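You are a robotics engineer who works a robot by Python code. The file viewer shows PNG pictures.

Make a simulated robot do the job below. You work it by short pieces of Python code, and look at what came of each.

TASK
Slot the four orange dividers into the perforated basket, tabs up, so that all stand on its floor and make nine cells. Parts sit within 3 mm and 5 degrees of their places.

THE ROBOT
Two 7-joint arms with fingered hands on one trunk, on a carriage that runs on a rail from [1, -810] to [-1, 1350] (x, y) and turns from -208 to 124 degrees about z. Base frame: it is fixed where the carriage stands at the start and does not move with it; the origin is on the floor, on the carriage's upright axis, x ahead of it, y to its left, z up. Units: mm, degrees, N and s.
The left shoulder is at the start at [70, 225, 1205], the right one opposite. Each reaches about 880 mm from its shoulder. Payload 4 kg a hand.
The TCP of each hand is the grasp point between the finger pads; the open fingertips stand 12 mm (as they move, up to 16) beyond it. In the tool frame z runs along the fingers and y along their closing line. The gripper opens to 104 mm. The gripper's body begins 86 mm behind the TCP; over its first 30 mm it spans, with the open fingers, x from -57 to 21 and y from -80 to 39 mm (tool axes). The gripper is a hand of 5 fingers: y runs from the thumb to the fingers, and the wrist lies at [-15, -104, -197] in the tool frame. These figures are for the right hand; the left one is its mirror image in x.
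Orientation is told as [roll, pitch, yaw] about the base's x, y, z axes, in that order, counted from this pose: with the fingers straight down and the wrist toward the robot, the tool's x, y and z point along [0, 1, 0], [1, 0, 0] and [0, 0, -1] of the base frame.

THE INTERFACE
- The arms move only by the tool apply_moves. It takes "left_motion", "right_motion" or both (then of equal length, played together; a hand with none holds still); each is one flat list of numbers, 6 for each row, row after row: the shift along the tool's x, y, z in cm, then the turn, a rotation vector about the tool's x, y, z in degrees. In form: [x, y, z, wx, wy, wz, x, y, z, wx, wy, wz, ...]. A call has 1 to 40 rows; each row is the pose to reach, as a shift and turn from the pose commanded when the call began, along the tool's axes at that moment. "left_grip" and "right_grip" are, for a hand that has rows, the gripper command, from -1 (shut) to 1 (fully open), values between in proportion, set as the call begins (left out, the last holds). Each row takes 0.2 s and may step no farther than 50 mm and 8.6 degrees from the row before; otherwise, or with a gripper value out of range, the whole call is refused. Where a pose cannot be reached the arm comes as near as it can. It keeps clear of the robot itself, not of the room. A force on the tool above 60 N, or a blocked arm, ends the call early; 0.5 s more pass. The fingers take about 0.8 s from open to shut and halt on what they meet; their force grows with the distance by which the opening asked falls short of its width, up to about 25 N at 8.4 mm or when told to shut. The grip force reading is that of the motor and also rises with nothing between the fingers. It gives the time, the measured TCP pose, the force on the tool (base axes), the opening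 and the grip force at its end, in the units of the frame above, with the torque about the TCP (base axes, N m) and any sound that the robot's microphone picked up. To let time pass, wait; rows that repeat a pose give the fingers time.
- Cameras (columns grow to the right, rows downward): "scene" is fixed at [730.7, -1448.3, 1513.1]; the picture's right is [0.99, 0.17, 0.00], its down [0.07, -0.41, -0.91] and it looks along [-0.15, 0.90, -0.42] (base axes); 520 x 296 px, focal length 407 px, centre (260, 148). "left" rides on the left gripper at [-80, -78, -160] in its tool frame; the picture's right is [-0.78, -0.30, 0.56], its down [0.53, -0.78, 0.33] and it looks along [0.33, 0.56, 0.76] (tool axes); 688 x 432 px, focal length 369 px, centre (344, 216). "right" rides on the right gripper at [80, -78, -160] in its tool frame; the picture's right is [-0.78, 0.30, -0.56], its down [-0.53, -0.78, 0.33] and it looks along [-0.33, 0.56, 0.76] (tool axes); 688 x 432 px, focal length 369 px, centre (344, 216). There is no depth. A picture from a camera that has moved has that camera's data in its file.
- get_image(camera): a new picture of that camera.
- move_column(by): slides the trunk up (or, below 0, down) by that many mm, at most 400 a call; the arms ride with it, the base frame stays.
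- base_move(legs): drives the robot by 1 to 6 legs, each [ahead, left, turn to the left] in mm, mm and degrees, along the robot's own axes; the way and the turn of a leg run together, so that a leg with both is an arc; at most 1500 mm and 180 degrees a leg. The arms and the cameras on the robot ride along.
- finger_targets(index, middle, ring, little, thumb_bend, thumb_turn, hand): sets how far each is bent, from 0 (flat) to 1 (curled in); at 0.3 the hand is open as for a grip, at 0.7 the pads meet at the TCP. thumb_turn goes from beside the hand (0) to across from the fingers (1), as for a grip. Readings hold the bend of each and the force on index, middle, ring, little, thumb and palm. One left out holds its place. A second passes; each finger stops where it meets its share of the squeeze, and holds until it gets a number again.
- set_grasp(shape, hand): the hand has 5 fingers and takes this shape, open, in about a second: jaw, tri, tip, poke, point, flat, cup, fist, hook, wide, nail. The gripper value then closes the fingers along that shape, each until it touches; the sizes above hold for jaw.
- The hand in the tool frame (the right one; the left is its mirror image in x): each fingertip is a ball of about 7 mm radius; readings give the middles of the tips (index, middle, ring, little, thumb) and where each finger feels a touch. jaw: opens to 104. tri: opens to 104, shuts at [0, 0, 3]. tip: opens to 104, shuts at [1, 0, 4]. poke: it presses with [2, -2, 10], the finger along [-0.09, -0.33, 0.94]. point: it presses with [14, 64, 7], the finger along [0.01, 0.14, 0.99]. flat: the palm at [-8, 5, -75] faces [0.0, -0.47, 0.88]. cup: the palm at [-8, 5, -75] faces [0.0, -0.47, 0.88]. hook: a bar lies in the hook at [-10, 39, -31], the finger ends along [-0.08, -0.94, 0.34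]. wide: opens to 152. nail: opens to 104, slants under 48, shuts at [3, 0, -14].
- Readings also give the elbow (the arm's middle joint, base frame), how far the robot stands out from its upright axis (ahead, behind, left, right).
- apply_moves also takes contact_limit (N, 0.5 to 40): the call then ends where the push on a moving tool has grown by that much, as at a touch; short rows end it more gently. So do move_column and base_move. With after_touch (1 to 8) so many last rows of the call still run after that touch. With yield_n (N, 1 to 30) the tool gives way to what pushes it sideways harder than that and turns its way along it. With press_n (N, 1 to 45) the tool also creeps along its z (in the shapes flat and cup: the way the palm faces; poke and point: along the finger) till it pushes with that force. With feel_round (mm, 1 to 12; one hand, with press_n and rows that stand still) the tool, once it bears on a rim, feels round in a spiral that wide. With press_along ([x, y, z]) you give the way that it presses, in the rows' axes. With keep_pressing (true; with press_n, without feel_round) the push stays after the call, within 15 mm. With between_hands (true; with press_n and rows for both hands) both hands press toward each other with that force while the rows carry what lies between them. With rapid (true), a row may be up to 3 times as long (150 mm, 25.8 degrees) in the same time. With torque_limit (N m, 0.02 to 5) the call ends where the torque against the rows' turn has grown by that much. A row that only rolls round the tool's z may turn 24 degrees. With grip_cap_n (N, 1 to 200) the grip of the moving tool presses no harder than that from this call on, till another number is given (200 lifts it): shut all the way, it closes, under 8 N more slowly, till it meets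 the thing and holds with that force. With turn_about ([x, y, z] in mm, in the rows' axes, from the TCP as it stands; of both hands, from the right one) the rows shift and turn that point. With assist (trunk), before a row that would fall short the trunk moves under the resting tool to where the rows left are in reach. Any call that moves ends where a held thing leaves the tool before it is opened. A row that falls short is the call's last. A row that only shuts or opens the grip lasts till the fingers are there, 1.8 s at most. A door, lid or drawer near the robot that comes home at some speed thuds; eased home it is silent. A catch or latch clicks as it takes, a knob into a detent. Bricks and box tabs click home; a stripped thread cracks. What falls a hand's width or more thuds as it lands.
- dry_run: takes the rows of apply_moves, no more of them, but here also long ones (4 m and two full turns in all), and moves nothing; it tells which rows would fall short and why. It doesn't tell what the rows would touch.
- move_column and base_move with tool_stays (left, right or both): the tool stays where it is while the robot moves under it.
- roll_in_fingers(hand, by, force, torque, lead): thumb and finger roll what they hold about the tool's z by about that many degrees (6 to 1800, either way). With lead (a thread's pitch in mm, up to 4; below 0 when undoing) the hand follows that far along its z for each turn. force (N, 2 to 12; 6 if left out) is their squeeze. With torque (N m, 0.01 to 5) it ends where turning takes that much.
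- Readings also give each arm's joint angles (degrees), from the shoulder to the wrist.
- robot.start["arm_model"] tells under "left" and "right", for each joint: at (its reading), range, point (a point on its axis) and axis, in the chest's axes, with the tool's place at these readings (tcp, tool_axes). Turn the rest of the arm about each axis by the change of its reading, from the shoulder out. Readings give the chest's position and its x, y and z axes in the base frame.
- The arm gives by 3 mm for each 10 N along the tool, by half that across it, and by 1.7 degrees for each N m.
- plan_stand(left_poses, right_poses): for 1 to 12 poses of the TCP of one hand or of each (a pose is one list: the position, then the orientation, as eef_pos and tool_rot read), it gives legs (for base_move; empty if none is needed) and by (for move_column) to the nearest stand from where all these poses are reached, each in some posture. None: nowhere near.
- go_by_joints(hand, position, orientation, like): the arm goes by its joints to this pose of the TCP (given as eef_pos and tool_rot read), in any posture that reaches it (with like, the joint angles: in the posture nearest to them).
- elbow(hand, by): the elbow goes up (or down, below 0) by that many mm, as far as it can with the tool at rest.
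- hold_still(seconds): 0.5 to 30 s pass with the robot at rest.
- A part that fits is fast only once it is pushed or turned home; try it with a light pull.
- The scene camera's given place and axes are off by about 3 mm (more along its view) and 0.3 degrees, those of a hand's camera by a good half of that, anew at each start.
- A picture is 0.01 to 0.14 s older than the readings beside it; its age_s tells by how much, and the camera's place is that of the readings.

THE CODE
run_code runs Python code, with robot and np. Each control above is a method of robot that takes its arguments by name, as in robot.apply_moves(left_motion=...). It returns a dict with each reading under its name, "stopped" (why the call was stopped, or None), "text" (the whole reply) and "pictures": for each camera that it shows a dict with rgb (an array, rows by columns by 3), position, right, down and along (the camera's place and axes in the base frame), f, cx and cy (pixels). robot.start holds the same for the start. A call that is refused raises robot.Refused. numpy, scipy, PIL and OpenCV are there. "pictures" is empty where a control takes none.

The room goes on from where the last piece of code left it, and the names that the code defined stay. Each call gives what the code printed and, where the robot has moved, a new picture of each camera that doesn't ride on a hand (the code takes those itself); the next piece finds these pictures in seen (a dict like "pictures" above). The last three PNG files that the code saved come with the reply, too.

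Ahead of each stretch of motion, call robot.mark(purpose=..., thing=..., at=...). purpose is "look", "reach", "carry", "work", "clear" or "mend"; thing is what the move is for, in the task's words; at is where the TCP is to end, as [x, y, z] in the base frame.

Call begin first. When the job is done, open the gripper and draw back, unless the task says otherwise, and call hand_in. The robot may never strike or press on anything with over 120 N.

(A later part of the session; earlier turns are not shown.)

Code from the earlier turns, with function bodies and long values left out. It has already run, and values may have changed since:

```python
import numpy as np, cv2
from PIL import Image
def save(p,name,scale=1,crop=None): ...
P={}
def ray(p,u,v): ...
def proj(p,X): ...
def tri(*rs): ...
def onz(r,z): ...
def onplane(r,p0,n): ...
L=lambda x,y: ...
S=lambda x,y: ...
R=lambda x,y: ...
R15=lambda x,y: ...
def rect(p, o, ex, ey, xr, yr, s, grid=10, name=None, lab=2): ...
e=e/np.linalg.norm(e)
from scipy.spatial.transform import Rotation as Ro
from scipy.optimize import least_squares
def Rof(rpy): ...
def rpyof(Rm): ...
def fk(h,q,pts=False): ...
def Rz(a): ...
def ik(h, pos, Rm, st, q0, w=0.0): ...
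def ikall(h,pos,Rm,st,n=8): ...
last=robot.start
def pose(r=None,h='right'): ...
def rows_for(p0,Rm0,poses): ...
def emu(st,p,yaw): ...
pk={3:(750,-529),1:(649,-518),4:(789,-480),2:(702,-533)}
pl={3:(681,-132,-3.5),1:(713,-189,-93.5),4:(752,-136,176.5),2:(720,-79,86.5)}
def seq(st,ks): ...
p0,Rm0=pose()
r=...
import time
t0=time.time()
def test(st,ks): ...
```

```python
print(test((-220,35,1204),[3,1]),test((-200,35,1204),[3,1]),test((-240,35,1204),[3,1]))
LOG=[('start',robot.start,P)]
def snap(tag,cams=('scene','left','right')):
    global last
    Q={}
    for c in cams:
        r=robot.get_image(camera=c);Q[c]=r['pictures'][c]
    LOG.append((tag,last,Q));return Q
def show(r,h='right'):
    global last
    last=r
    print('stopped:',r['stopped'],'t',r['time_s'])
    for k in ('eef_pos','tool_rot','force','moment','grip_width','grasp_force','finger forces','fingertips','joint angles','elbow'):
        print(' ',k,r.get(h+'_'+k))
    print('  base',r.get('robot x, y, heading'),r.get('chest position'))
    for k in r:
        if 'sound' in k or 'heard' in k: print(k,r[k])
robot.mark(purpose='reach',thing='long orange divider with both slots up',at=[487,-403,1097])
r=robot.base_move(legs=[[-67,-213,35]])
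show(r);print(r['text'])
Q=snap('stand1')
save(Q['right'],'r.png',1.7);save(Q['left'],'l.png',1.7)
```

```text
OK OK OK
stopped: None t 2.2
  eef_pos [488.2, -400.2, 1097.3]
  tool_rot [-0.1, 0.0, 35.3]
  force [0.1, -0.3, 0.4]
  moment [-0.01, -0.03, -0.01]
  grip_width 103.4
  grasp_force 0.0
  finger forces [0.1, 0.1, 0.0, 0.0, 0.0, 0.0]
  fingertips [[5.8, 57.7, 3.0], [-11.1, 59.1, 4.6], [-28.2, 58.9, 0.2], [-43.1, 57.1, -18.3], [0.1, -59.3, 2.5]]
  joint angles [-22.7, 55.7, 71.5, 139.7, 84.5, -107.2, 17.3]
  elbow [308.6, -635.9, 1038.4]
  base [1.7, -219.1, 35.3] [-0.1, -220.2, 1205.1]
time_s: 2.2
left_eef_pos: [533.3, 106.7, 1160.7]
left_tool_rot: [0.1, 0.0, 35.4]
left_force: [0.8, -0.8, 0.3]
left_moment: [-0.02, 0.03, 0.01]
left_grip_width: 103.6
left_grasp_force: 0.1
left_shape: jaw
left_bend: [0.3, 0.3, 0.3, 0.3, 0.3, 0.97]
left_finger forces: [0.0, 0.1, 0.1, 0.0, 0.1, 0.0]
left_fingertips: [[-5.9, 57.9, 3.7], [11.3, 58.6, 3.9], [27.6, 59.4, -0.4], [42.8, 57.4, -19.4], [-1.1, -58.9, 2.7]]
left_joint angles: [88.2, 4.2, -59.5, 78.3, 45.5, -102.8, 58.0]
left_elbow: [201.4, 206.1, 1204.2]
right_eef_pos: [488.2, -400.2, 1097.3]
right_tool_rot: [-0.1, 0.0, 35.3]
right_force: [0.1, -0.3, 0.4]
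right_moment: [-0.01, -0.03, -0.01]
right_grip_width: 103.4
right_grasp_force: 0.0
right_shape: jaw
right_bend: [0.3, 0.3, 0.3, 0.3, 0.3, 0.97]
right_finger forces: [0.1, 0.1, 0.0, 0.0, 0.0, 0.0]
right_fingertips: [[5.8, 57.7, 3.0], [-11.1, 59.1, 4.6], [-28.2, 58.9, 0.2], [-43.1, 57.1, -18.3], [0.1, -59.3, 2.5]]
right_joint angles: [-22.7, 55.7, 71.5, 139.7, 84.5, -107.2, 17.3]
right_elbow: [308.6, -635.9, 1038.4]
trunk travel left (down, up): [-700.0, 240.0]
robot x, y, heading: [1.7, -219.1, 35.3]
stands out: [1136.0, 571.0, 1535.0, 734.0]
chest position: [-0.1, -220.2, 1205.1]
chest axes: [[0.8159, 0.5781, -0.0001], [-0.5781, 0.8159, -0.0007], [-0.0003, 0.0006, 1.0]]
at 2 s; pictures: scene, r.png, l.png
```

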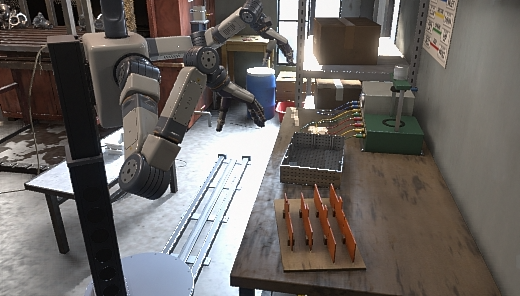

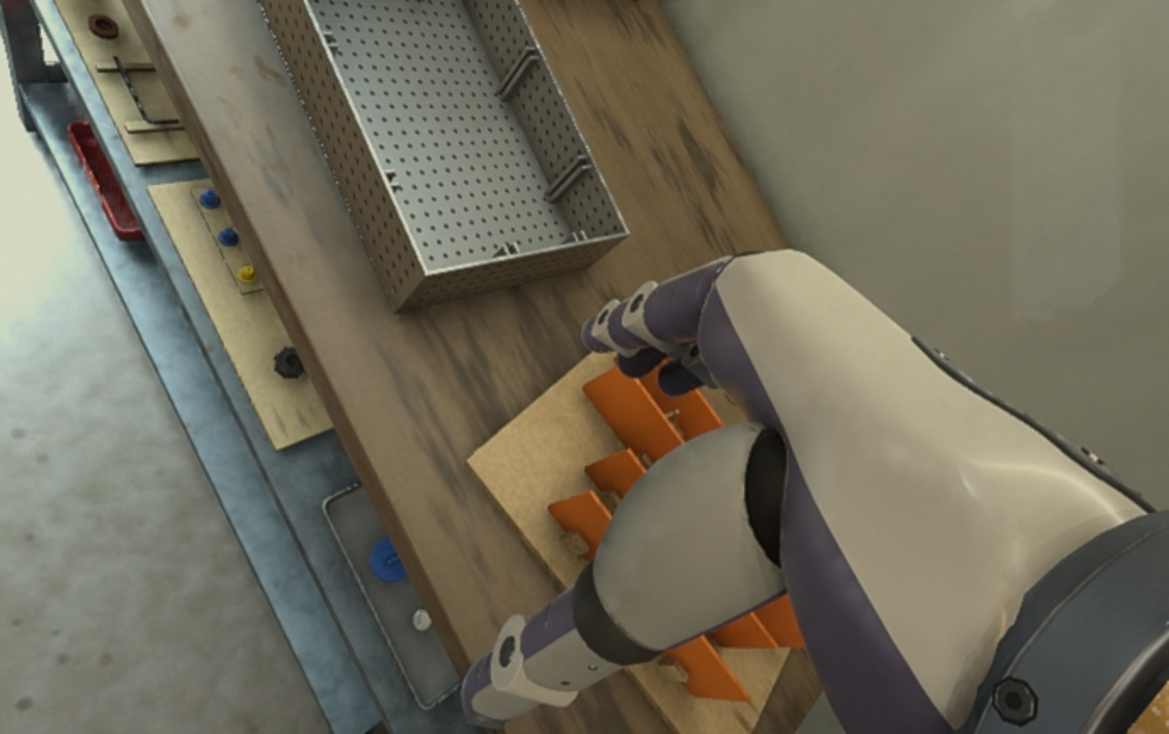

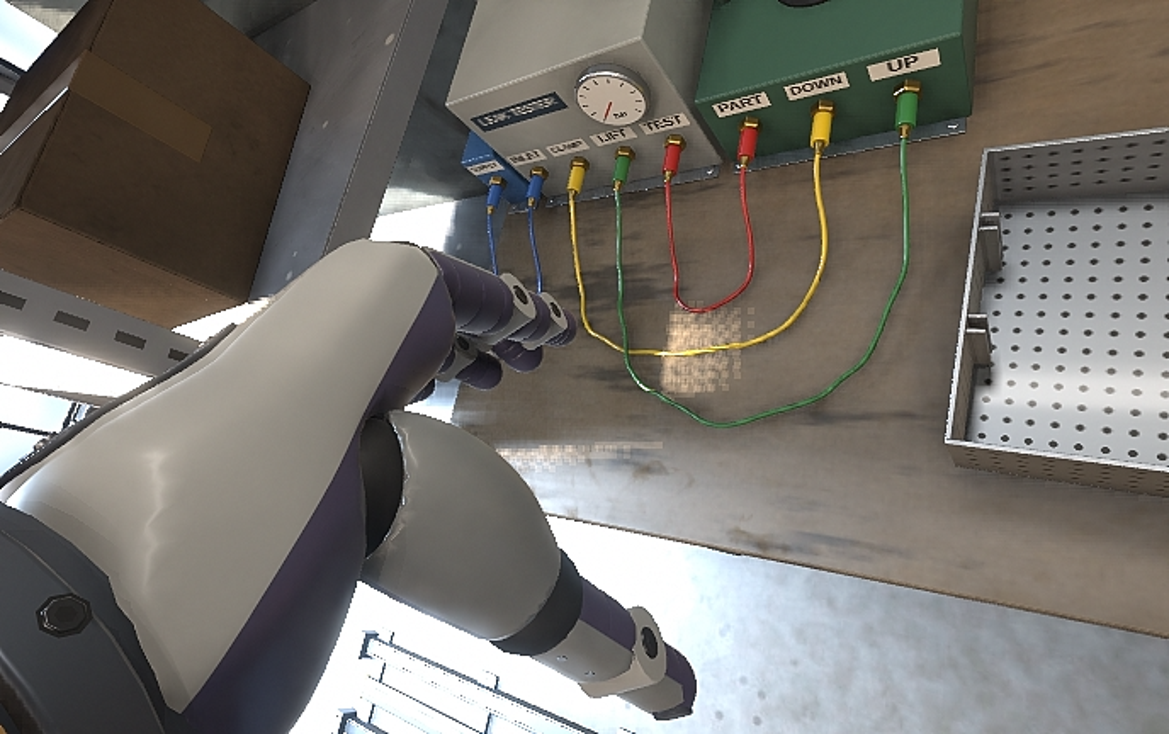

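```python
def path(p0,y0,wps,vmax=40.,wmax=7.5,blend=25.,R_start=None,endslow=True):
    """wps: list of (x,y,z,yaw); returns list of (p,R), blended corners, eased ends"""
    K=np.array([[*p0,y0]]+[list(w) for w in wps],float)
    sc=np.array([1,1,1,vmax/wmax])
    seg=np.maximum(np.linalg.norm(np.diff(K[:,:3],axis=0),axis=1),np.abs(np.diff(K[:,3]))*sc[3])
    pts=[K[0]]
    for i in range(1,len(K)-1):
        b=min(blend,seg[i-1]/2,seg[i]/2)
        a=K[i]+(K[i-1]-K[i])*b/seg[i-1];c=K[i]+(K[i+1]-K[i])*b/seg[i]
        for t in np.linspace(0,1,12): pts.append((1-t)**2*a+2*t*(1-t)*K[i]+t*t*c)
    pts.append(K[-1]);pts=np.array(pts)
    d=np.maximum(np.linalg.norm(np.diff(pts[:,:3],axis=0),axis=1),np.abs(np.diff(pts[:,3]))*sc[3])+1e-9
    s=np.r_[0,np.cumsum(d)];Lt=s[-1]
    n=1
    while True:
        w=np.array([min(1,(i+1)/2.5,(n-i)/2.5) for i in range(n)])
        if w.sum()*vmax>=Lt: break
        n+=1
    ss=np.cumsum(w)/w.sum()*Lt
    return np.stack([np.interp(ss,s,pts[:,j]) for j in range(4)],1)
def yaw_now(ref=None):
    y=last['right_tool_rot'][2]
    if ref is not None: y=ref+(y-ref+180)%360-180
    return y
def mkrows(wps,tilt=None,**kw):
    p0,Rm0=pose();y0=yaw_now(wps[0][3])
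    A=path(p0,y0,wps,**kw)
    T0=Rof([0,0,y0]).T@Rm0
    rv0=Ro.from_matrix(T0).as_rotvec();rv1=np.radians(tilt) if tilt is not None else np.zeros(3)
    n=len(A)
    poses=[(a[:3],Rof([0,0,a[3]])@Ro.from_rotvec(rv0+(rv1-rv0)*(i+1)/n).as_matrix()) for i,a in enumerate(A)]
    return rows_for(p0,Rm0,poses)
def go(wps,tilt=None,pk_={},**kw):
    rows=mkrows(wps,tilt,**pk_)
    d=robot.dry_run(right_motion=rows)
    if not d['text'].startswith('every'):
        print('NOT MOVED',d['text']);return None
    r=robot.apply_moves(right_motion=rows,**kw);show(r);return r
robot.mark(purpose='reach',thing='long orange divider with both slots up',at=[750,-527,918])
r=go([(749.6,-526.4,970,12)],right_grip=-0.35)
Q=snap('pre3')
save(Q['right'],'r.png',1.8)
print(Q['right']['position'])
```

```text
stopped: None t 4.7
  eef_pos [751.4, -527.1, 967.9]
  tool_rot [0.2, 0.1, 12.3]
  force [0.2, -1.1, -0.8]
  moment [0.04, -0.01, -0.01]
  grip_width 33.4
  grasp_force 0.1
  finger forces [0.1, 0.1, 0.0, 0.0, 0.0, 0.0]
  fingertips [[6.2, 24.3, 4.6], [-11.7, 23.8, 3.7], [-27.0, 24.6, -0.5], [-41.9, 26.6, -12.2], [0.1, -24.2, 3.6]]
  joint angles [-23.8, 68.9, 40.7, 86.6, 65.8, -66.5, 6.1]
  elbow [346.2, -645.7, 1098.8]
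  base [1.7, -219.6, 35.3] [0.5, -220.9, 1206.0]
[ 658.4 -466.7 1128.4]
at 5 s; pictures: scene, r.png
```

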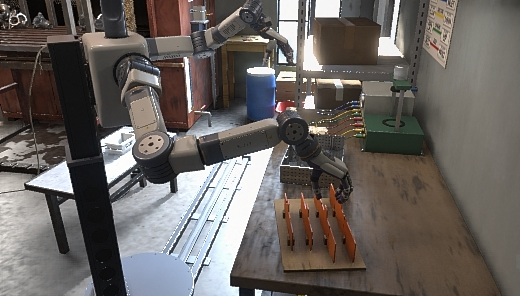

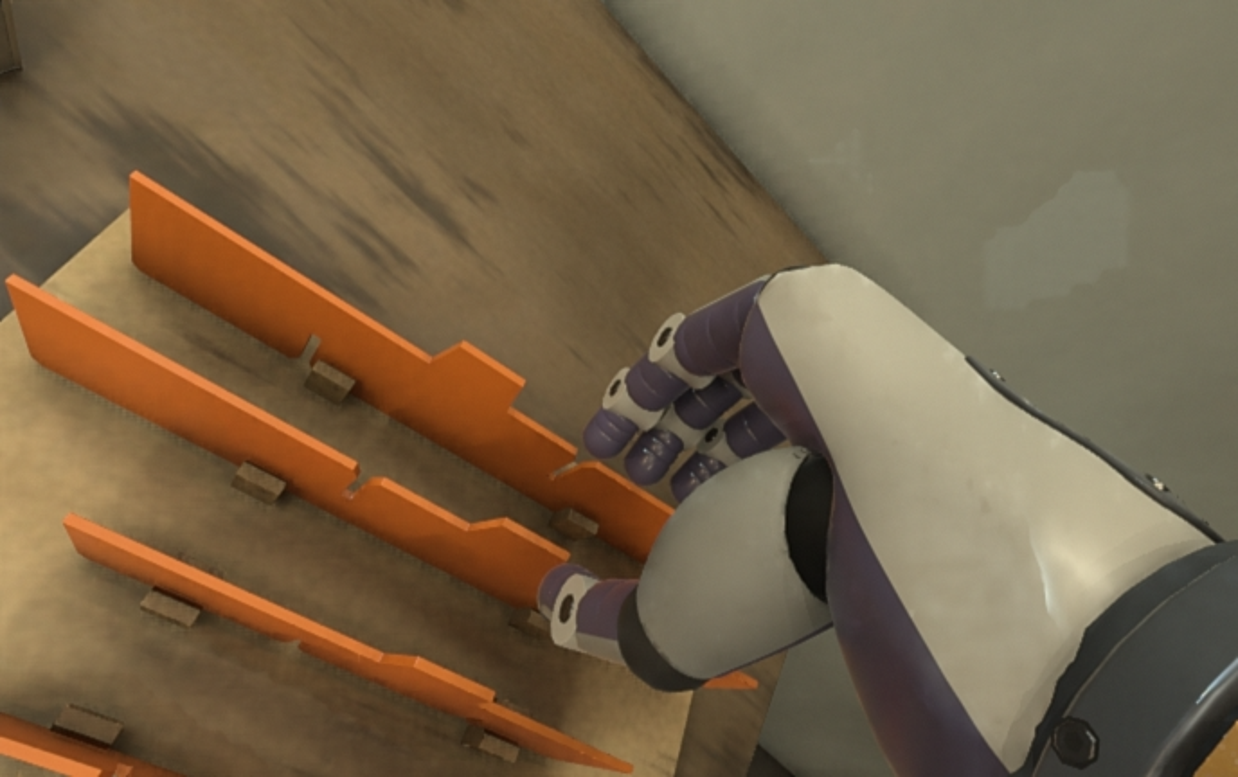

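```python
save(Q['right'],'a.png',6,(0,85,210,290))
save(Q['right'],'b.png',6,(220,180,430,432))
```

```text
at 5 s; pictures: a.png, b.png
```

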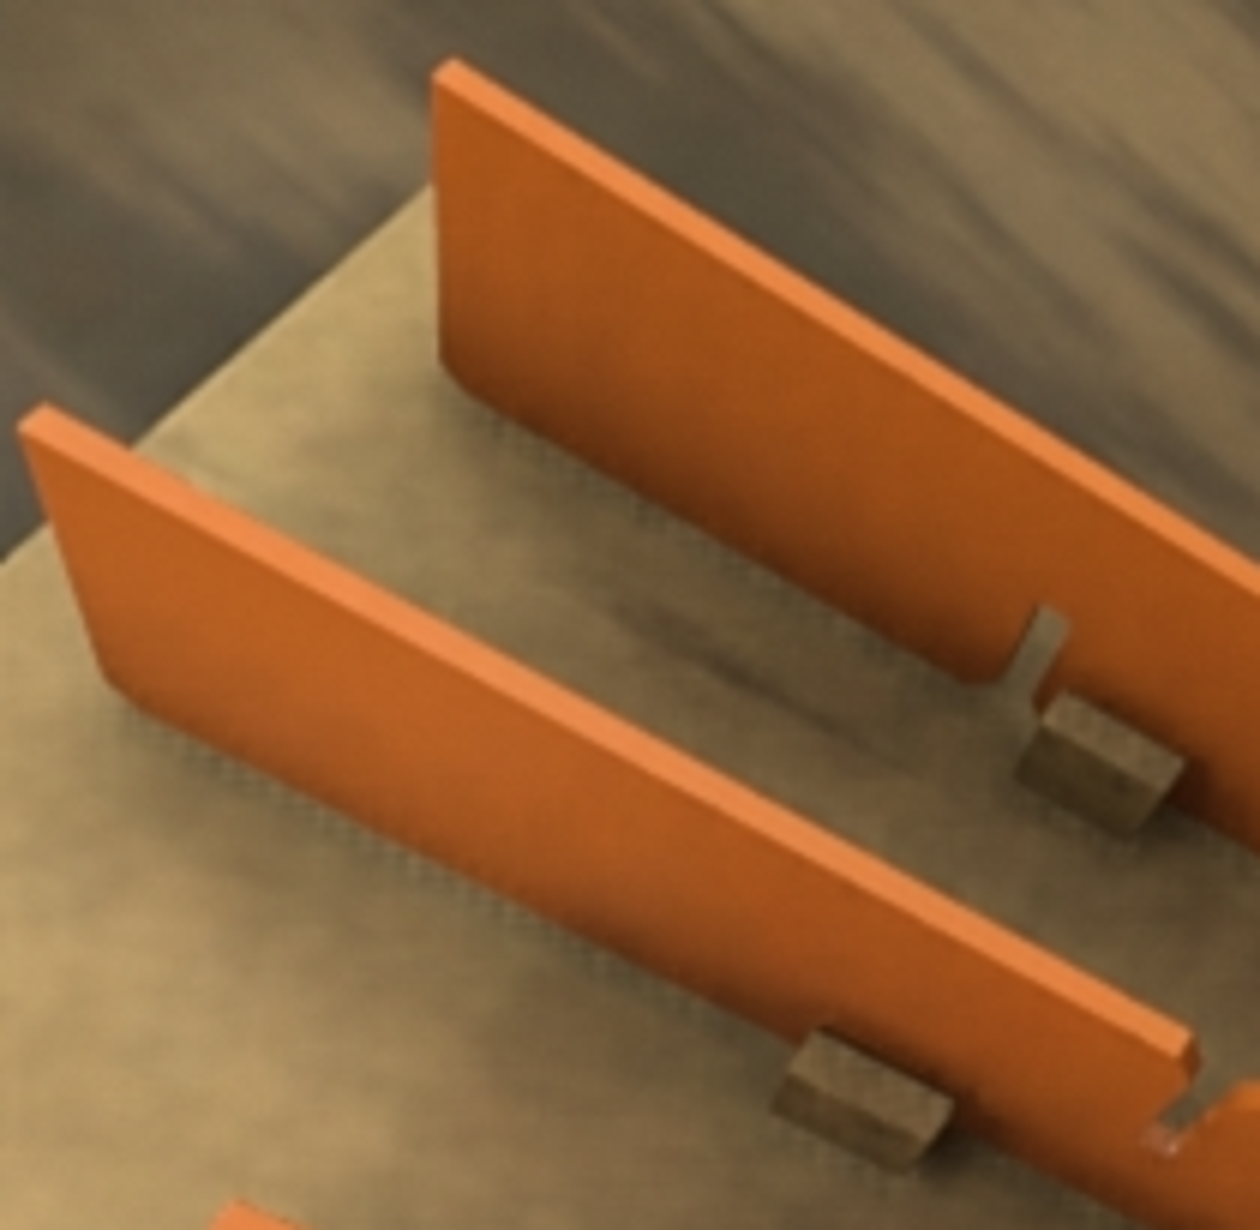

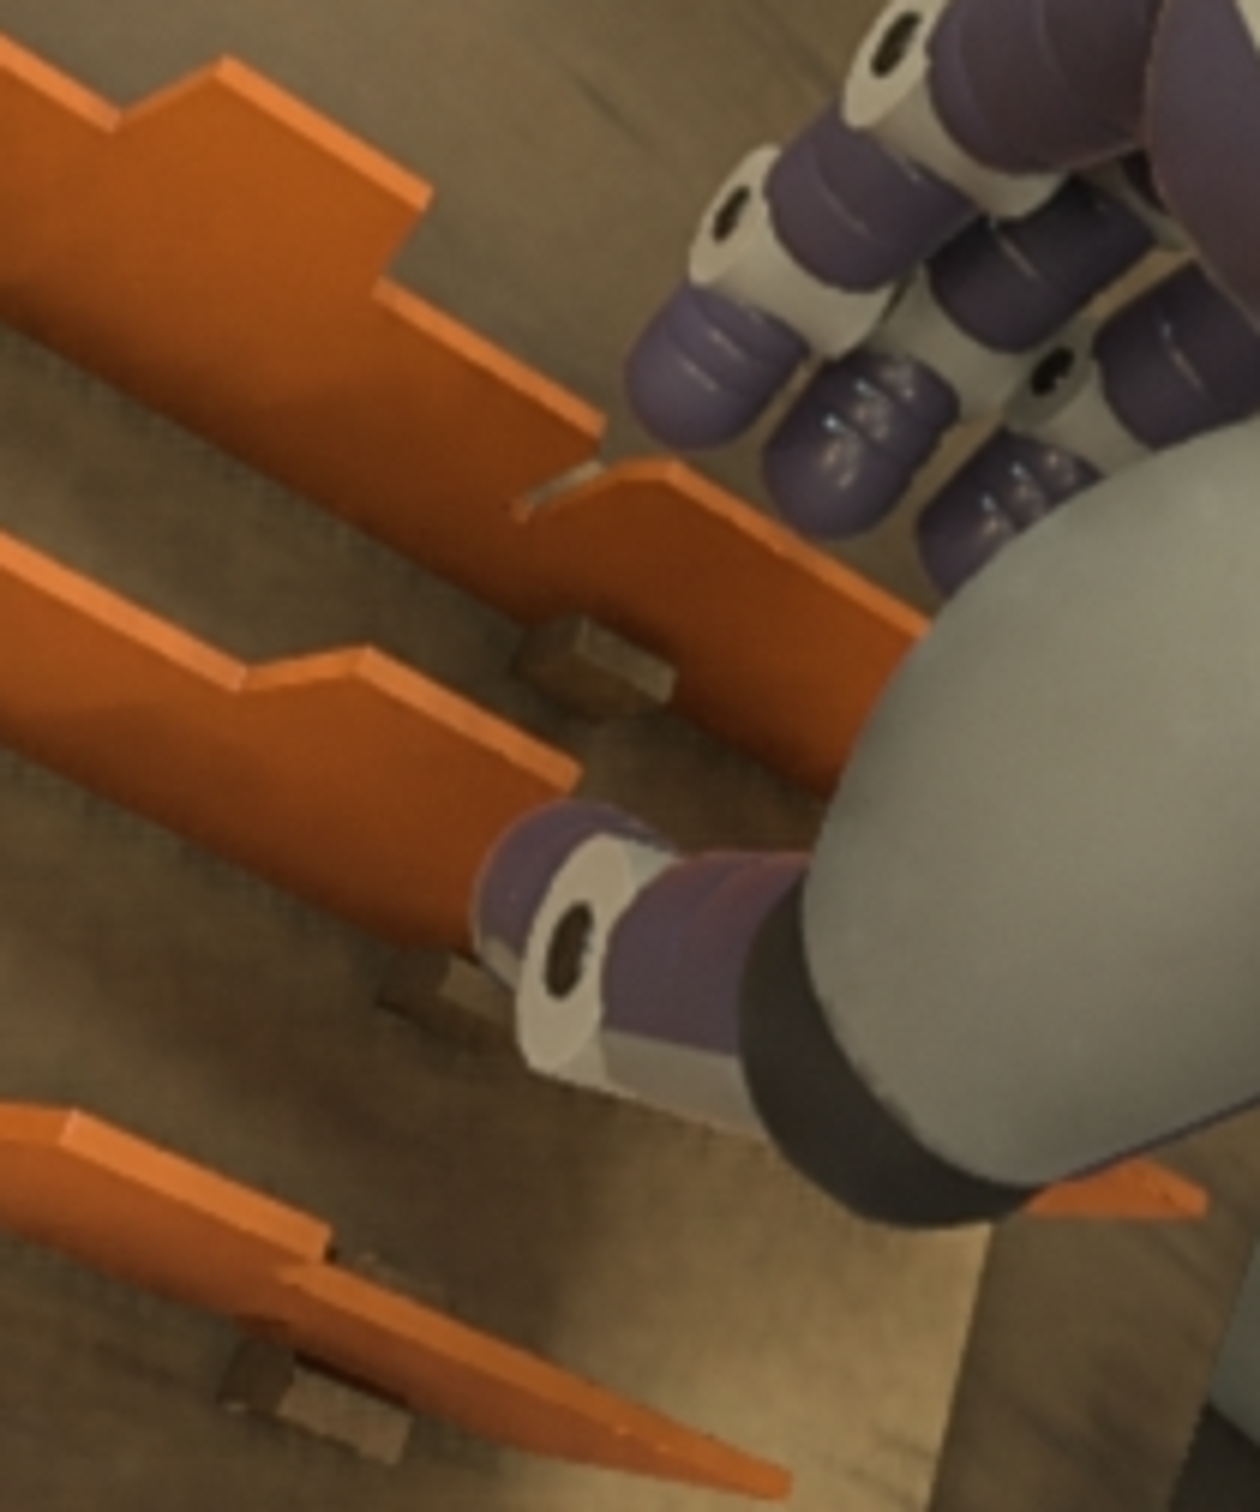

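```python
from scipy import ndimage as ndi
def gray(p): return np.asarray(p['rgb']).astype('f4').mean(2)
def blobs(p,sig=1.3,thr=0.05):
    g=np.log(gray(p)+8)
    d=ndi.gaussian_filter(g,sig*2.2)-ndi.gaussian_filter(g,sig)
    mx=(d==ndi.maximum_filter(d,5))&(d>thr)
    out=[]
    for y,x in zip(*np.nonzero(mx)):
        if 2<=y<d.shape[0]-2 and 2<=x<d.shape[1]-2:
            gx=(d[y,x+1]-d[y,x-1])/2;gy=(d[y+1,x]-d[y-1,x])/2
            H=np.array([[d[y,x+1]+d[y,x-1]-2*d[y,x],(d[y+1,x+1]+d[y-1,x-1]-d[y+1,x-1]-d[y-1,x+1])/4],[0,d[y+1,x]+d[y-1,x]-2*d[y,x]]]);H[1,0]=H[0,1]
            ev=np.linalg.eigvalsh(H)
            if ev[1]<0 and ev[0]/ev[1]<3:
                o=-np.linalg.solve(H,[gx,gy])
                if np.abs(o).max()<1: out.append((x+.5+o[0],y+.5+o[1]))
    return np.array(out)
bc=np.array([706.5,-113.5,0]);byaw=-3.4
import matplotlib; matplotlib.use('Agg'); import matplotlib.pyplot as plt
fig,ax=plt.subplots(figsize=(13,9))
for (i,c),col in zip([(0,'left'),(1,'left'),(1,'right')],'rgb'):
    p=LOG[i][2][c];B=blobs(p,1.3 if c=='left' else 1.0,0.04)
    W=np.array([onz(ray(p,*b),839) for b in B]);W=(W-bc)@Rz(byaw)
    m=(np.abs(W[:,0])<100)&(np.abs(W[:,1])<150)
    ax.plot(-W[m,1],W[m,0],col+'.',ms=4)
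ax.set_aspect(1);ax.grid();fig.tight_layout();fig.savefig('a.png')
save(LOG[1][2]['left']['left'] if False else LOG[1][2]['left'],'b.png',7,(545,70,688,295))
```

```text
Traceback (most recent call last):
  File "code12", line 19, in <module>
    import matplotlib; matplotlib.use('Agg'); import matplotlib.pyplot as plt
    ^^^^^^^^^^^^^^^^^
ModuleNotFoundError: No module named 'matplotlib'
at 5 s; pictures: none, as the robot has not moved
```

```python
im=np.full((840,1240,3),255,'uint8')
for g in range(-150,151,10): cv2.line(im,(620+4*g,0),(620+4*g,840),(225,225,225) if g%50 else (150,150,150),1)
for g in range(-100,101,10): cv2.line(im,(0,420-4*g),(1240,420-4*g),(225,225,225) if g%50 else (150,150,150),1)
for (i,c),col in zip([(0,'left'),(1,'left'),(1,'right')],[(255,0,0),(0,160,0),(0,0,255)]):
    p=LOG[i][2][c];B=blobs(p,1.3 if c=='left' else 1.0,0.04)
    W=np.array([onz(ray(p,*b),839) for b in B]);W=(W-bc)@Rz(byaw)
    for w in W:
        if abs(w[0])<104 and abs(w[1])<154: cv2.circle(im,(int(620-4*w[1]),int(420-4*w[0])),3,col,-1)
Image.fromarray(im).save('a.png')
save(LOG[1][2]['left'],'b.png',6,(545,70,688,295))
```

```text
at 5 s; pictures: a.png, b.png
```

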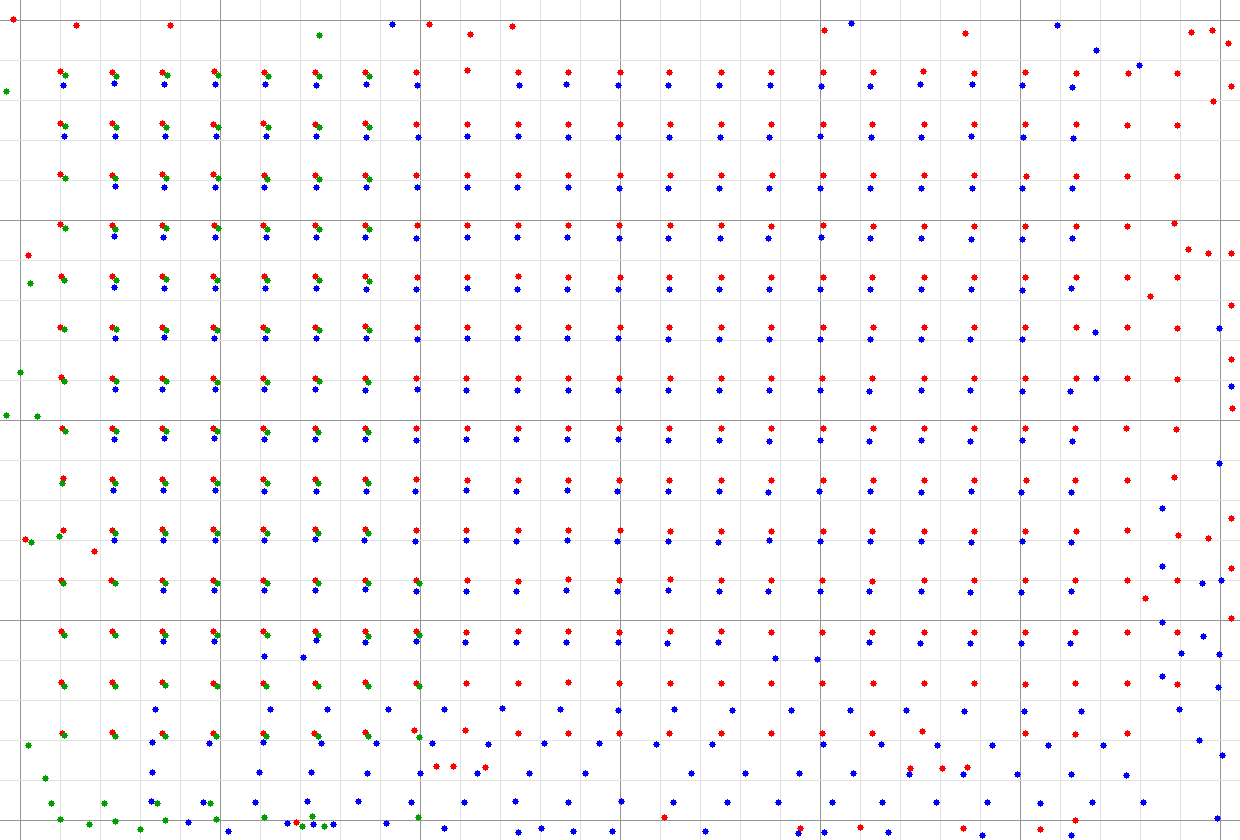

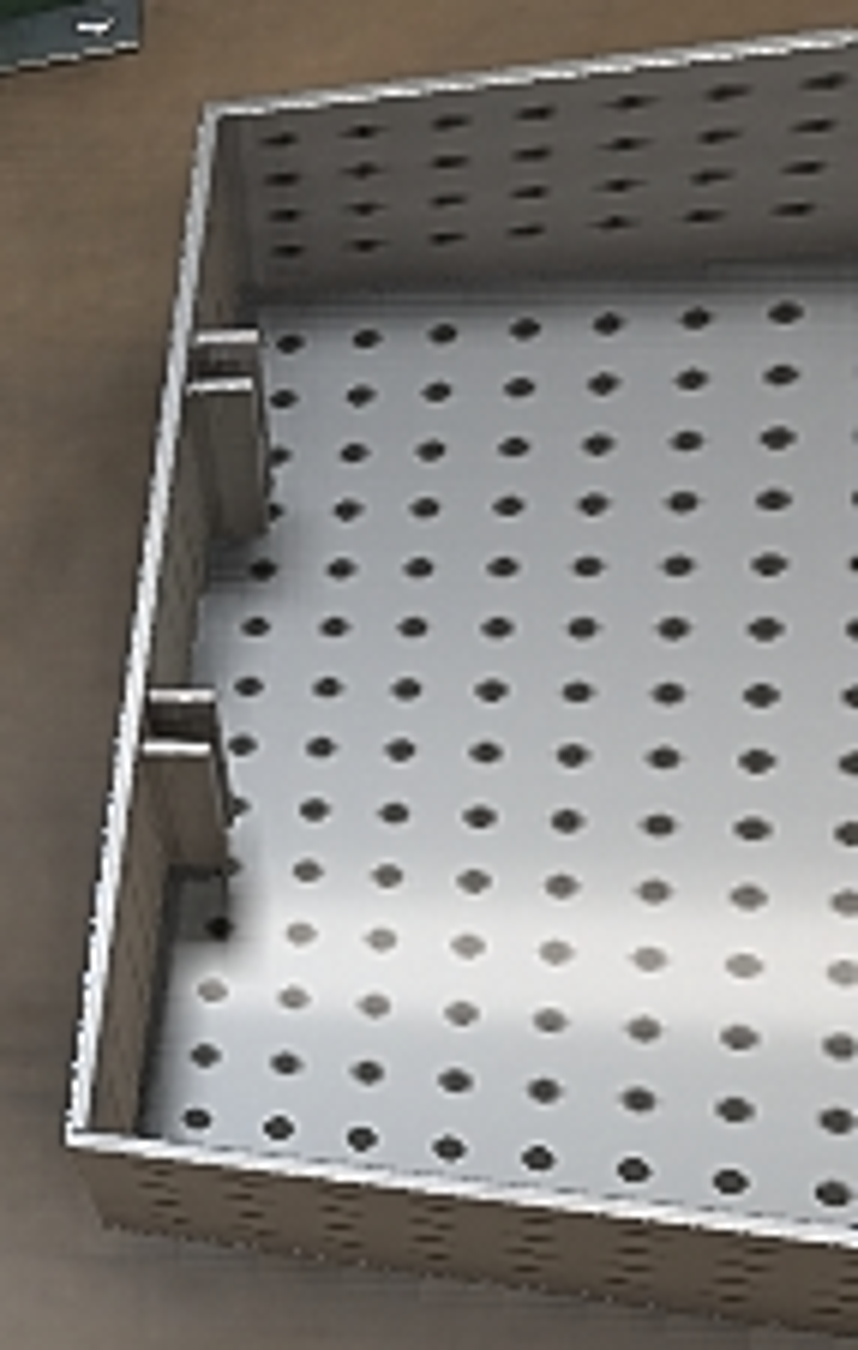

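```python
prm={};prior={}
def addp(k,v,s): prm[k]=np.atleast_1d(np.array(v,float)).copy();prior[k]=(prm[k].copy(),np.broadcast_to(np.array(s,float),prm[k].shape).copy())
addp('c_left',np.zeros(6),[1.5]*3+[.17]*3);addp('c_right',np.zeros(6),[1.5]*3+[.17]*3);addp('c_scene',np.zeros(6),[3,3,5,.3,.3,.3])
addp('bask',[707,-113.5,839,-3.4],[20,20,10,5])
addp('grid',[12.7,2.5,0],[1,5,5])
addp('bdim',[98.5,148.5,65,60],[5,5,5,5])   # rim centre half sizes, rim height, guide top height
addp('gpos',[47,-23.5,35,-75,5],[3,3,3,3,1])
addp('dsh',[290,190,61,22,3],[4,4,4,3,.5])
addp('dsh2',[13.5,16.5,5,2.2,3,6],[1,1,1,.5,1,2]) # tab half top, half base, mouth half, slot half, chamfer w, h
addp('rz',[843],[10])
for k,o,Lh in ((4,(763.4,-357.3),145),(3,(715.9,-367.4),145),(2,(679.5,-426.4),95),(1,(632,-436.4),95)):
    addp('d%d'%k,[o[0]+e[0]*Lh+1,o[1]+e[1]*Lh,12,0],[10,10,3,1.5])
def cam(i,c,pp=None):
    pp=pp or prm
    p=LOG[i][2][c];M=np.array([p['right'],p['down'],p['along']]).T
    U,_,Vt=np.linalg.svd(M);M=U@Vt
    d=pp['c_'+c].copy()
    if c!='scene' and ('v%d%s'%(i,c)) in pp: d=d+pp['v%d%s'%(i,c)]
    M2=M@Ro.from_rotvec(np.radians(d[3:])).as_matrix()
    return dict(position=np.array(p['position'])+M@d[:3],right=M2[:,0],down=M2[:,1],along=M2[:,2],f=p['f'],cx=p['cx'],cy=p['cy'],rgb=p['rgb'])
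# divider outline in own frame: s along (+s = end that points to +y in the rack), t across, z up from the bottom
def outline(k,pp=None):
    pp=pp or prm
    Ll,Ls,H,th,T=pp['dsh'];tt,tb,mh,sh,cw,ch=pp['dsh2'];g=pp['gpos']
    Lh=(Ll if k>2 else Ls)/2
    sl={3:[(g[2],1),(g[3],1)],4:[(-g[3],0),(-g[2],1)],1:[(g[0],1),(g[1],0)],2:[(-g[1],0),(-g[0],0)]}[k]
    tab=(sl[0][0]+sl[1][0])/2
    top=[(tab,[(tab+tb,H),(tab+tt,H+th),(tab-tt,H+th),(tab-tb,H)])];bot=[]
    for s,up in sl:
        if up: top.append((s,[(s+mh,H),(s+sh,H-ch),(s+sh,H/2),(s-sh,H/2),(s-sh,H-ch),(s-mh,H)]))
        else: bot.append((s,[(s-mh,0),(s-sh,ch),(s-sh,H/2),(s+sh,H/2),(s+sh,ch),(s+mh,0)]))
    O=[(Lh,H)]
    for _,x in sorted(top,key=lambda a:-a[0]): O+=x
    O+=[(-Lh,H),(-Lh,ch),(-Lh+cw,0)]
    for _,x in sorted(bot,key=lambda a:a[0]): O+=x
    O+=[(Lh-cw,0),(Lh,ch)]
    O=np.array(O);n=len(O)
    return np.r_[np.c_[np.full(n,-T/2),O],np.c_[np.full(n,T/2),O]],tab   # local xyz = (t,s,z)
def rackT(k,pp):
    x,y,yaw,tl=pp['d%d'%k]
    return Rz(yaw)@Ro.from_euler('y',tl,degrees=True).as_matrix(),np.array([x,y,pp['rz'][0]])
def dverts(k,Tf,pp):
    V,_=outline(k,pp);Rm,t=Tf(k,pp);return V@Rm.T+t
def dedges(n): return [(i,(i+1)%n) for i in range(n)]+[(n+i,n+(i+1)%n) for i in range(n)]+[(i,n+i) for i in range(n)]
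def render(p,Vs,ss=4):
    h,w=p['rgb'].shape[:2];m=np.zeros((h*ss,w*ss),'uint8')
    for V in Vs:
        if ((V-p['position'])@p['along']).min()<10: continue
        n=len(V)//2;uv=np.round((proj(p,V)*ss-.5)*16).astype('int32')
        for poly in [uv[:n],uv[n:]]+[uv[[i,(i+1)%n,n+(i+1)%n,n+i]] for i in range(n)]: cv2.fillPoly(m,[poly],1,8,4)
    return m
def samp(img,uv): return ndi.map_coordinates(img,[uv[...,1]-.5,uv[...,0]-.5],order=1,mode='nearest')
def orange(p):
    a=np.asarray(p['rgb']).astype('f4');return a[...,0]-1.0*a[...,1]-0.35*(a[...,1]-a[...,2]).clip(0)*0-0.2*a[...,1]
def sil_obs(i,c,items,rng_=3.,step=3.,only=None):
    p=cam(i,c);Vs=[dverts(k,Tf,prm) for k,Tf in items];m=render(p,Vs);o=orange(p);h,w=o.shape;obs=[]
    ts=np.arange(-rng_-2,rng_+2.01,.25)
    for (k,Tf),V in zip(items,Vs):
        if only and k not in only: continue
        if ((V-p['position'])@p['along']).min()<10: continue
        uv=proj(p,V);rec=[]
        for a,b in dedges(len(V)//2):
            d=uv[b]-uv[a];l=np.linalg.norm(d)
            if l<3: continue
            nn=np.array([-d[1],d[0]])/l;cnt=max(1,int(l/step))
            for f in (np.arange(cnt)+.5)/cnt:
                X=V[a]*(1-f)+V[b]*f;q=proj(p,X)[0]
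                if not(4<q[0]<w-4 and 4<q[1]<h-4): continue
                g=lambda t:m[int((q[1]+t*nn[1])*4),int((q[0]+t*nn[0])*4)]
                if g(-.4) and not g(.4): sg=1
                elif g(.4) and not g(-.4): sg=-1
                else: continue
                if g(sg*1.5) or g(sg*2.5) or not g(-sg*1.5): continue
                n2=nn*sg;pr=ndi.gaussian_filter1d(samp(o,q+ts[:,None]*n2),1.5);gr=-np.gradient(pr)
                gr[:8]=0;gr[-8:]=0;j=gr.argmax()
                if j<=8 or j>=len(ts)-9: continue
                hi,lo=pr[j-8],pr[j+8]
                if hi<25 or hi-lo<28 or lo>20: continue
                wv=gr[max(j-6,0):j+7].clip(0);t=(wv*ts[max(j-6,0):j+7]).sum()/wv.sum()
                rec.append((a,b,f,*(q+t*n2),*n2))
        if rec:
            A=np.array(rec);ia=A[:,0].astype(int);ib=A[:,1].astype(int);ff=A[:,2:3]
            obs.append(dict(i=i,c=c,tag='sil%d'%k,uv=A[:,3:5],n=A[:,5:7],s=.5 if c!='scene' else .6,
              X=(lambda pp,k=k,Tf=Tf,ia=ia,ib=ib,ff=ff:(lambda V:V[ia]*(1-ff)+V[ib]*ff)(dverts(k,Tf,pp)))))
    return obs
def b2w(X,pp,bk='bask'):
    b=pp[bk];return np.asarray(X)@Rz(b[3]).T+b[:3]
def holesX(ij,pp,bk='bask'):
    g=pp['grid'];return b2w(np.c_[ij[:,0]*g[0]+g[1],ij[:,1]*g[0]+g[2],np.zeros(len(ij))],pp,bk)
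IJ=np.array([(a-6.5,b-11) for a in range(14) for b in range(23)])
def hole_obs(i,c,tol=2.5,bk='bask'):
    p=cam(i,c);X=holesX(IJ,prm,bk);z=(X-p['position'])@p['along'];uv=proj(p,X)
    sig=max(1.0,2.0*p['f']/np.median(z)*0.7);B=blobs(p,sig,0.04)
    if len(B)==0: return []
    # visible over the rim?
    b=prm[bk];cl=(p['position']-b[:3])@Rz(b[3]);Xl=(X-b[:3])@Rz(b[3]);hh=prm['bdim'][2]
    Y=Xl+(cl-Xl)*(hh/cl[2]);vis=(np.abs(Y[:,0])<prm['bdim'][0]-6)&(np.abs(Y[:,1])<prm['bdim'][1]-6)&(z>10)
    D=np.linalg.norm(uv[:,None]-B[None],axis=2);j=D.argmin(1);ok=(D.min(1)<tol)&vis
    if ok.sum()<5: return []
    return [dict(i=i,c=c,tag='holes',uv=B[j[ok]],n=None,s=.35,X=lambda pp,ij=IJ[ok]:holesX(ij,pp,bk))]
def blines(pp):
    a,b,h,hg=pp['bdim'];g=pp['gpos'];Ls=[]
    Ls+=[((a,-b+6,h),(a,b-6,h)),((-a,-b+6,h),(-a,b-6,h)),((-a+6,b,h),(a-6,b,h)),((-a+6,-b,h),(a-6,-b,h))]
    for sg in (1,-1):
        for d in (-g[4],g[4]):
            for u in g[:2]: Ls.append(((u+d,sg*(b-5),hg),(u+d,sg*(b-10),hg)))
            for v in g[2:4]: Ls.append(((sg*(a-5),v+d,hg),(sg*(a-10),v+d,hg)))
    return np.array(Ls,float)
def ridge_obs(i,c,rng_=2.5,bk='bask'):
    p=cam(i,c);g=gray(p);h,w=g.shape;Ls=blines(prm);rec=[];ts=np.arange(-rng_-4,rng_+4.01,.25)
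    for li,(A,B) in enumerate(Ls):
        if c=='scene' and li>3: continue
        Aw,Bw=b2w([A,B],prm,bk)
        if min((Aw-p['position'])@p['along'],(Bw-p['position'])@p['along'])<20: continue
        d=np.diff(proj(p,[Aw,Bw]),axis=0)[0];l=np.linalg.norm(d);nn=np.array([-d[1],d[0]])/l;cnt=20 if li<4 else 3
        for f in (np.arange(cnt)+.5)/cnt:
            q=proj(p,Aw*(1-f)+Bw*f)[0]
            if not(5<q[0]<w-5 and 5<q[1]<h-5): continue
            pr=sum(samp(g,q+ts[:,None]*nn+s_*d/l) for s_ in (-1,0,1))/3
            r2=ndi.gaussian_filter1d(pr,3.5)-ndi.gaussian_filter1d(pr,8);r2[:16]=-99;r2[-16:]=-99;j=r2.argmax()
            if j<=16 or j>=len(ts)-17 or r2[j]<7: continue
            t=ts[j]+.25*(r2[j-1]-r2[j+1])/(2*(r2[j-1]-2*r2[j]+r2[j+1]))
            rec.append((li,f,*(q+t*nn),*nn))
    if not rec: return []
    A=np.array(rec);li=A[:,0].astype(int);ff=A[:,1:2]
    return [dict(i=i,c=c,tag='ridge',uv=A[:,2:4],n=A[:,4:6],s=.5,X=lambda pp:(lambda Q_:b2w(Q_[li,0]*(1-ff)+Q_[li,1]*ff,pp,bk))(blines(pp)))]
def resid(ob,pp):
    d=proj(cam(ob['i'],ob['c'],pp),ob['X'](pp))-ob['uv']
    return (d*ob['n']).sum(1) if ob['n'] is not None else d.ravel()
def fit(obs,keys,verbose=True):
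    sizes=[len(prm[k]) for k in keys];x0=np.concatenate([prm[k] for k in keys])
    mu=np.concatenate([prior[k][0] for k in keys]);sg=np.concatenate([prior[k][1] for k in keys])
    def unp(x):
        pp=dict(prm)
        for k,v in zip(keys,np.split(x,np.cumsum(sizes)[:-1])): pp[k]=v
        return pp
    def f(x):
        pp=unp(x);o=[]
        for ob in obs:
            r=resid(ob,pp)/ob['s'];o.append(np.sign(r)*np.sqrt(2*np.log1p(r*r/2)))
        return np.concatenate(o+[(x-mu)/sg])
    r=least_squares(f,x0,x_scale=np.minimum(sg,1),max_nfev=25);prm.update(unp(r.x))
    if verbose:
        sd=np.sqrt(np.diag(np.linalg.inv(r.jac.T@r.jac)))
        for k,s_ in zip(keys,np.split(sd,np.cumsum(sizes)[:-1])): print(k,np.array2string(prm[k],precision=2),'+-',np.array2string(s_,precision=2))
        print([(ob['i'],ob['c'][0],ob['tag'],len(ob['uv']),round(float(np.median(np.abs(resid(ob,prm)))),2)) for ob in obs])
def addview(i,c): 
    k='v%d%s'%(i,c)
    if k not in prm: addp(k,np.zeros(6),[.3]*3+[.06]*3)
    return k
RK=[(k,rackT) for k in (1,2,3,4)]
VK=[addview(*a) for a in [(0,'left'),(1,'left'),(0,'right'),(1,'right'),(2,'right')]]
t0=time.time()
for it,rg_ in enumerate((3.5,2.5,1.8)):
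    obs=[]
    for a in [(0,'left'),(1,'left'),(1,'right')]: obs+=hole_obs(*a,tol=rg_)+ridge_obs(*a,rng_=rg_)
    obs+=ridge_obs(0,'right',rng_=rg_)
    for a in [(0,'right'),(1,'right'),(2,'right'),(0,'scene')]: obs+=sil_obs(*a,RK,rng_=rg_ if a[1]!='scene' else 1.5)
    KEYS=['c_left','c_right','c_scene','bask','grid','bdim','gpos','dsh','dsh2','rz','d1','d2','d3','d4']+VK
    fit(obs,KEYS,verbose=it==2)
OBS0=obs
print(time.time()-t0)
```

```text
c_left [ 2.09  1.12 -0.6  -0.06  0.12  0.04] +- [0.89 0.87 0.96 0.07 0.07 0.07]
c_right [ 1.27  1.47  0.01  0.19 -0.04  0.06] +- [0.85 0.81 0.91 0.06 0.05 0.06]
c_scene [ 4.12 -2.22 -3.94  0.14 -0.26  0.34] +- [2.23 2.62 3.19 0.15 0.1  0.2 ]
bask [ 701.7  -115.17  843.85   -3.5 ] +- [0.97 0.78 1.43 0.07]
grid [12.52  3.8  -0.53] +- [0.03 0.14 0.07]
bdim [ 98.66 148.76  62.53  58.64] +- [0.23 0.32 0.28 0.28]
gpos [ 48.18 -21.91  35.19 -75.03   4.94] +- [0.22 0.16 0.11 0.16 0.06]
dsh [289.15 189.64  59.87  22.01   3.  ] +- [0.44 0.35 0.26 0.17 0.09]
dsh2 [13.05 16.9   5.36  2.14  2.38  5.89] +- [0.13 0.2  0.45 0.09 0.47 0.69]
rz [847.9] +- [1.17]
d1 [ 650.44 -529.1    12.16   -0.28] +- [0.77 0.82 0.1  0.12]
d2 [ 697.59 -518.93   12.24   -0.25] +- [0.78 0.82 0.08 0.12]
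d3 [ 744.58 -508.88   12.27   -0.26] +- [0.81 0.85 0.08 0.13]
d4 [ 791.58 -498.48   12.19   -0.26] +- [0.85 0.86 0.09 0.16]
v0left [ 0.11  0.02 -0.02  0.02  0.03  0.01] +- [0.28 0.28 0.27 0.05 0.05 0.05]
v1left [-0.02  0.03 -0.   -0.03 -0.02 -0.01] +- [0.28 0.28 0.27 0.05 0.05 0.05]
v0right [-0.07 -0.1  -0.27  0.08 -0.02  0.01] +- [0.29 0.29 0.28 0.04 0.05 0.04]
v1right [ 0.23 -0.08  0.16 -0.02  0.02 -0.04] +- [0.27 0.27 0.27 0.04 0.04 0.05]
v2right [-0.1   0.24  0.11 -0.03  0.    0.04] +- [0.27 0.28 0.29 0.05 0.05 0.05]
[(0, 'l', 'holes', 319, 0.07), (0, 'l', 'ridge', 120, 0.07), (1, 'l', 'holes', 94, 0.1), (1, 'l', 'ridge', 44, 0.05), (1, 'r', 'holes', 235, 0.06), (1, 'r', 'ridge', 85, 0.08), (0, 'r', 'ridge', 9, 0.13), (0, 'r', 'sil1', 27, 0.08), (0, 'r', 'sil2', 9, 0.16), (0, 'r', 'sil3', 32, 0.11), (0, 'r', 'sil4', 70, 0.2), (1, 'r', 'sil1', 48, 0.14), (1, 'r', 'sil2', 20, 0.13), (1, 'r', 'sil3', 24, 0.08), (1, 'r', 'sil4', 9, 0.12), (2, 'r', 'sil1', 24, 0.09), (2, 'r', 'sil2', 203, 0.13), (2, 'r', 'sil3', 217, 0.13), (2, 'r', 'sil4', 196, 0.12), (0, 's', 'sil1', 20, 0.12), (0, 's', 'sil2', 24, 0.21), (0, 's', 'sil3', 39, 0.23), (0, 's', 'sil4', 39, 0.25)]
17.064984560012817
at 5 s; pictures: none, as the robot has not moved
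```

```python
def overlay(i,c,name,crop,sc,lines=(),pts=(),circ=()):
    p=cam(i,c);im=np.array(Image.fromarray(np.asarray(p['rgb']).astype('uint8')).crop(crop).resize((int((crop[2]-crop[0])*sc),int((crop[3]-crop[1])*sc)),Image.BICUBIC))
    f=lambda X:tuple(int(round(x*16)) for x in (proj(p,X)[0]-crop[:2])*sc-.5)
    for A,B,col in lines:
        if min((A-p['position'])@p['along'],(B-p['position'])@p['along'])>10: cv2.line(im,f(A),f(B),col,1,cv2.LINE_AA,4)
    for X,col in pts: cv2.circle(im,f(X),40,col,-1,cv2.LINE_AA,4)
    for X,r_,col in circ: cv2.circle(im,f(X),int(16*sc*r_*p['f']/((X-p['position'])@p['along'])),col,1,cv2.LINE_AA,4)
    Image.fromarray(im).save(name)
pt,Rt=pose()
tips=[pt+Rt@np.array(t) for t in last['right_fingertips']]
overlay(2,'right','a.png',(270,190,430,390),5,circ=[(t,7,(0,255,0)) for t in tips],pts=[(t,(0,255,0)) for t in tips])
im=rect(cam(2,'scene'),pt,Rt[:,1],[0,0,1],(-120,100),(-70,130),5,name='b.png')
```

```text
at 5 s; pictures: a.png, b.png
```

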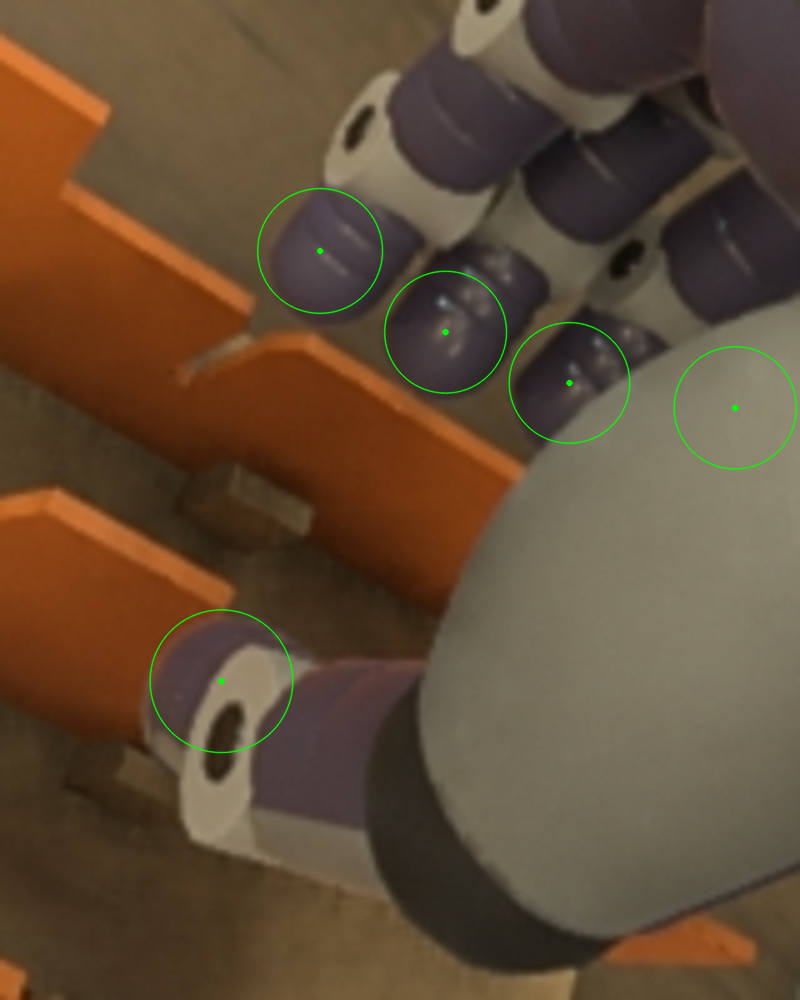

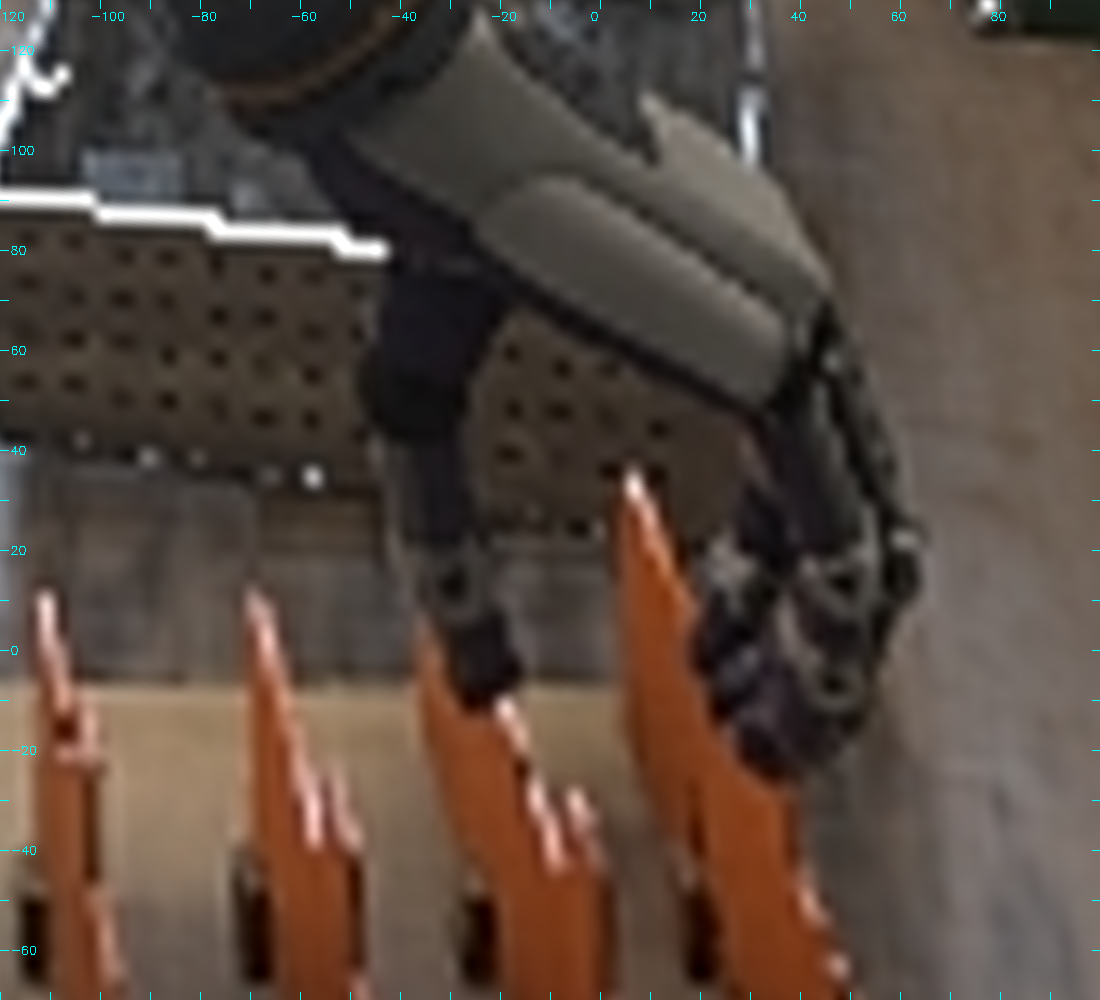

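```python
def tabpose(k):
    V,tab=outline(k);Rm,t=rackT(k,prm);return Rm@np.array([0,tab,60])+t,prm['d%d'%k][2]
def grasp_target(k):
    t,yw=tabpose(k);p=t+Rz(yw)@np.array([0.3,2.5,13.5]);return (*p,yw)
g3=grasp_target(3);print(g3)
robot.mark(purpose='reach',thing='long orange divider with both slots up',at=[round(x) for x in g3[:3]])
r=go([g3],right_grip=-0.5,pk_=dict(vmax=25))
Q=snap('at3',('right',))
print(r['right_eef_pos'],g3)
```

```text
(np.float64(748.30646090251), np.float64(-525.90147492288), np.float64(921.3960188386984), np.float64(12.273183839707789))
stopped: None t 5.8
  eef_pos [747.8, -524.7, 921.4]
  tool_rot [0.1, 0.0, 12.3]
  force [0.5, 0.8, -0.8]
  moment [-0.03, 0.0, 0.05]
  grip_width 24.5
  grasp_force 0.0
  finger forces [0.0, 0.0, 0.0, 0.0, 0.0, 0.0]
  fingertips [[6.4, 19.1, 4.4], [-11.0, 20.4, 2.7], [-28.1, 19.9, 0.2], [-42.7, 22.4, -11.6], [-0.2, -20.1, 2.7]]
  joint angles [-24.4, 66.6, 35.8, 86.0, 64.2, -60.5, 6.5]
  elbow [340.5, -640.6, 1086.2]
  base [1.7, -219.6, 35.3] [0.4, -220.9, 1205.8]
[747.8, -524.7, 921.4] (np.float64(748.30646090251), np.float64(-525.90147492288), np.float64(921.3960188386984), np.float64(12.273183839707789))
at 6 s; pictures: scene
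```

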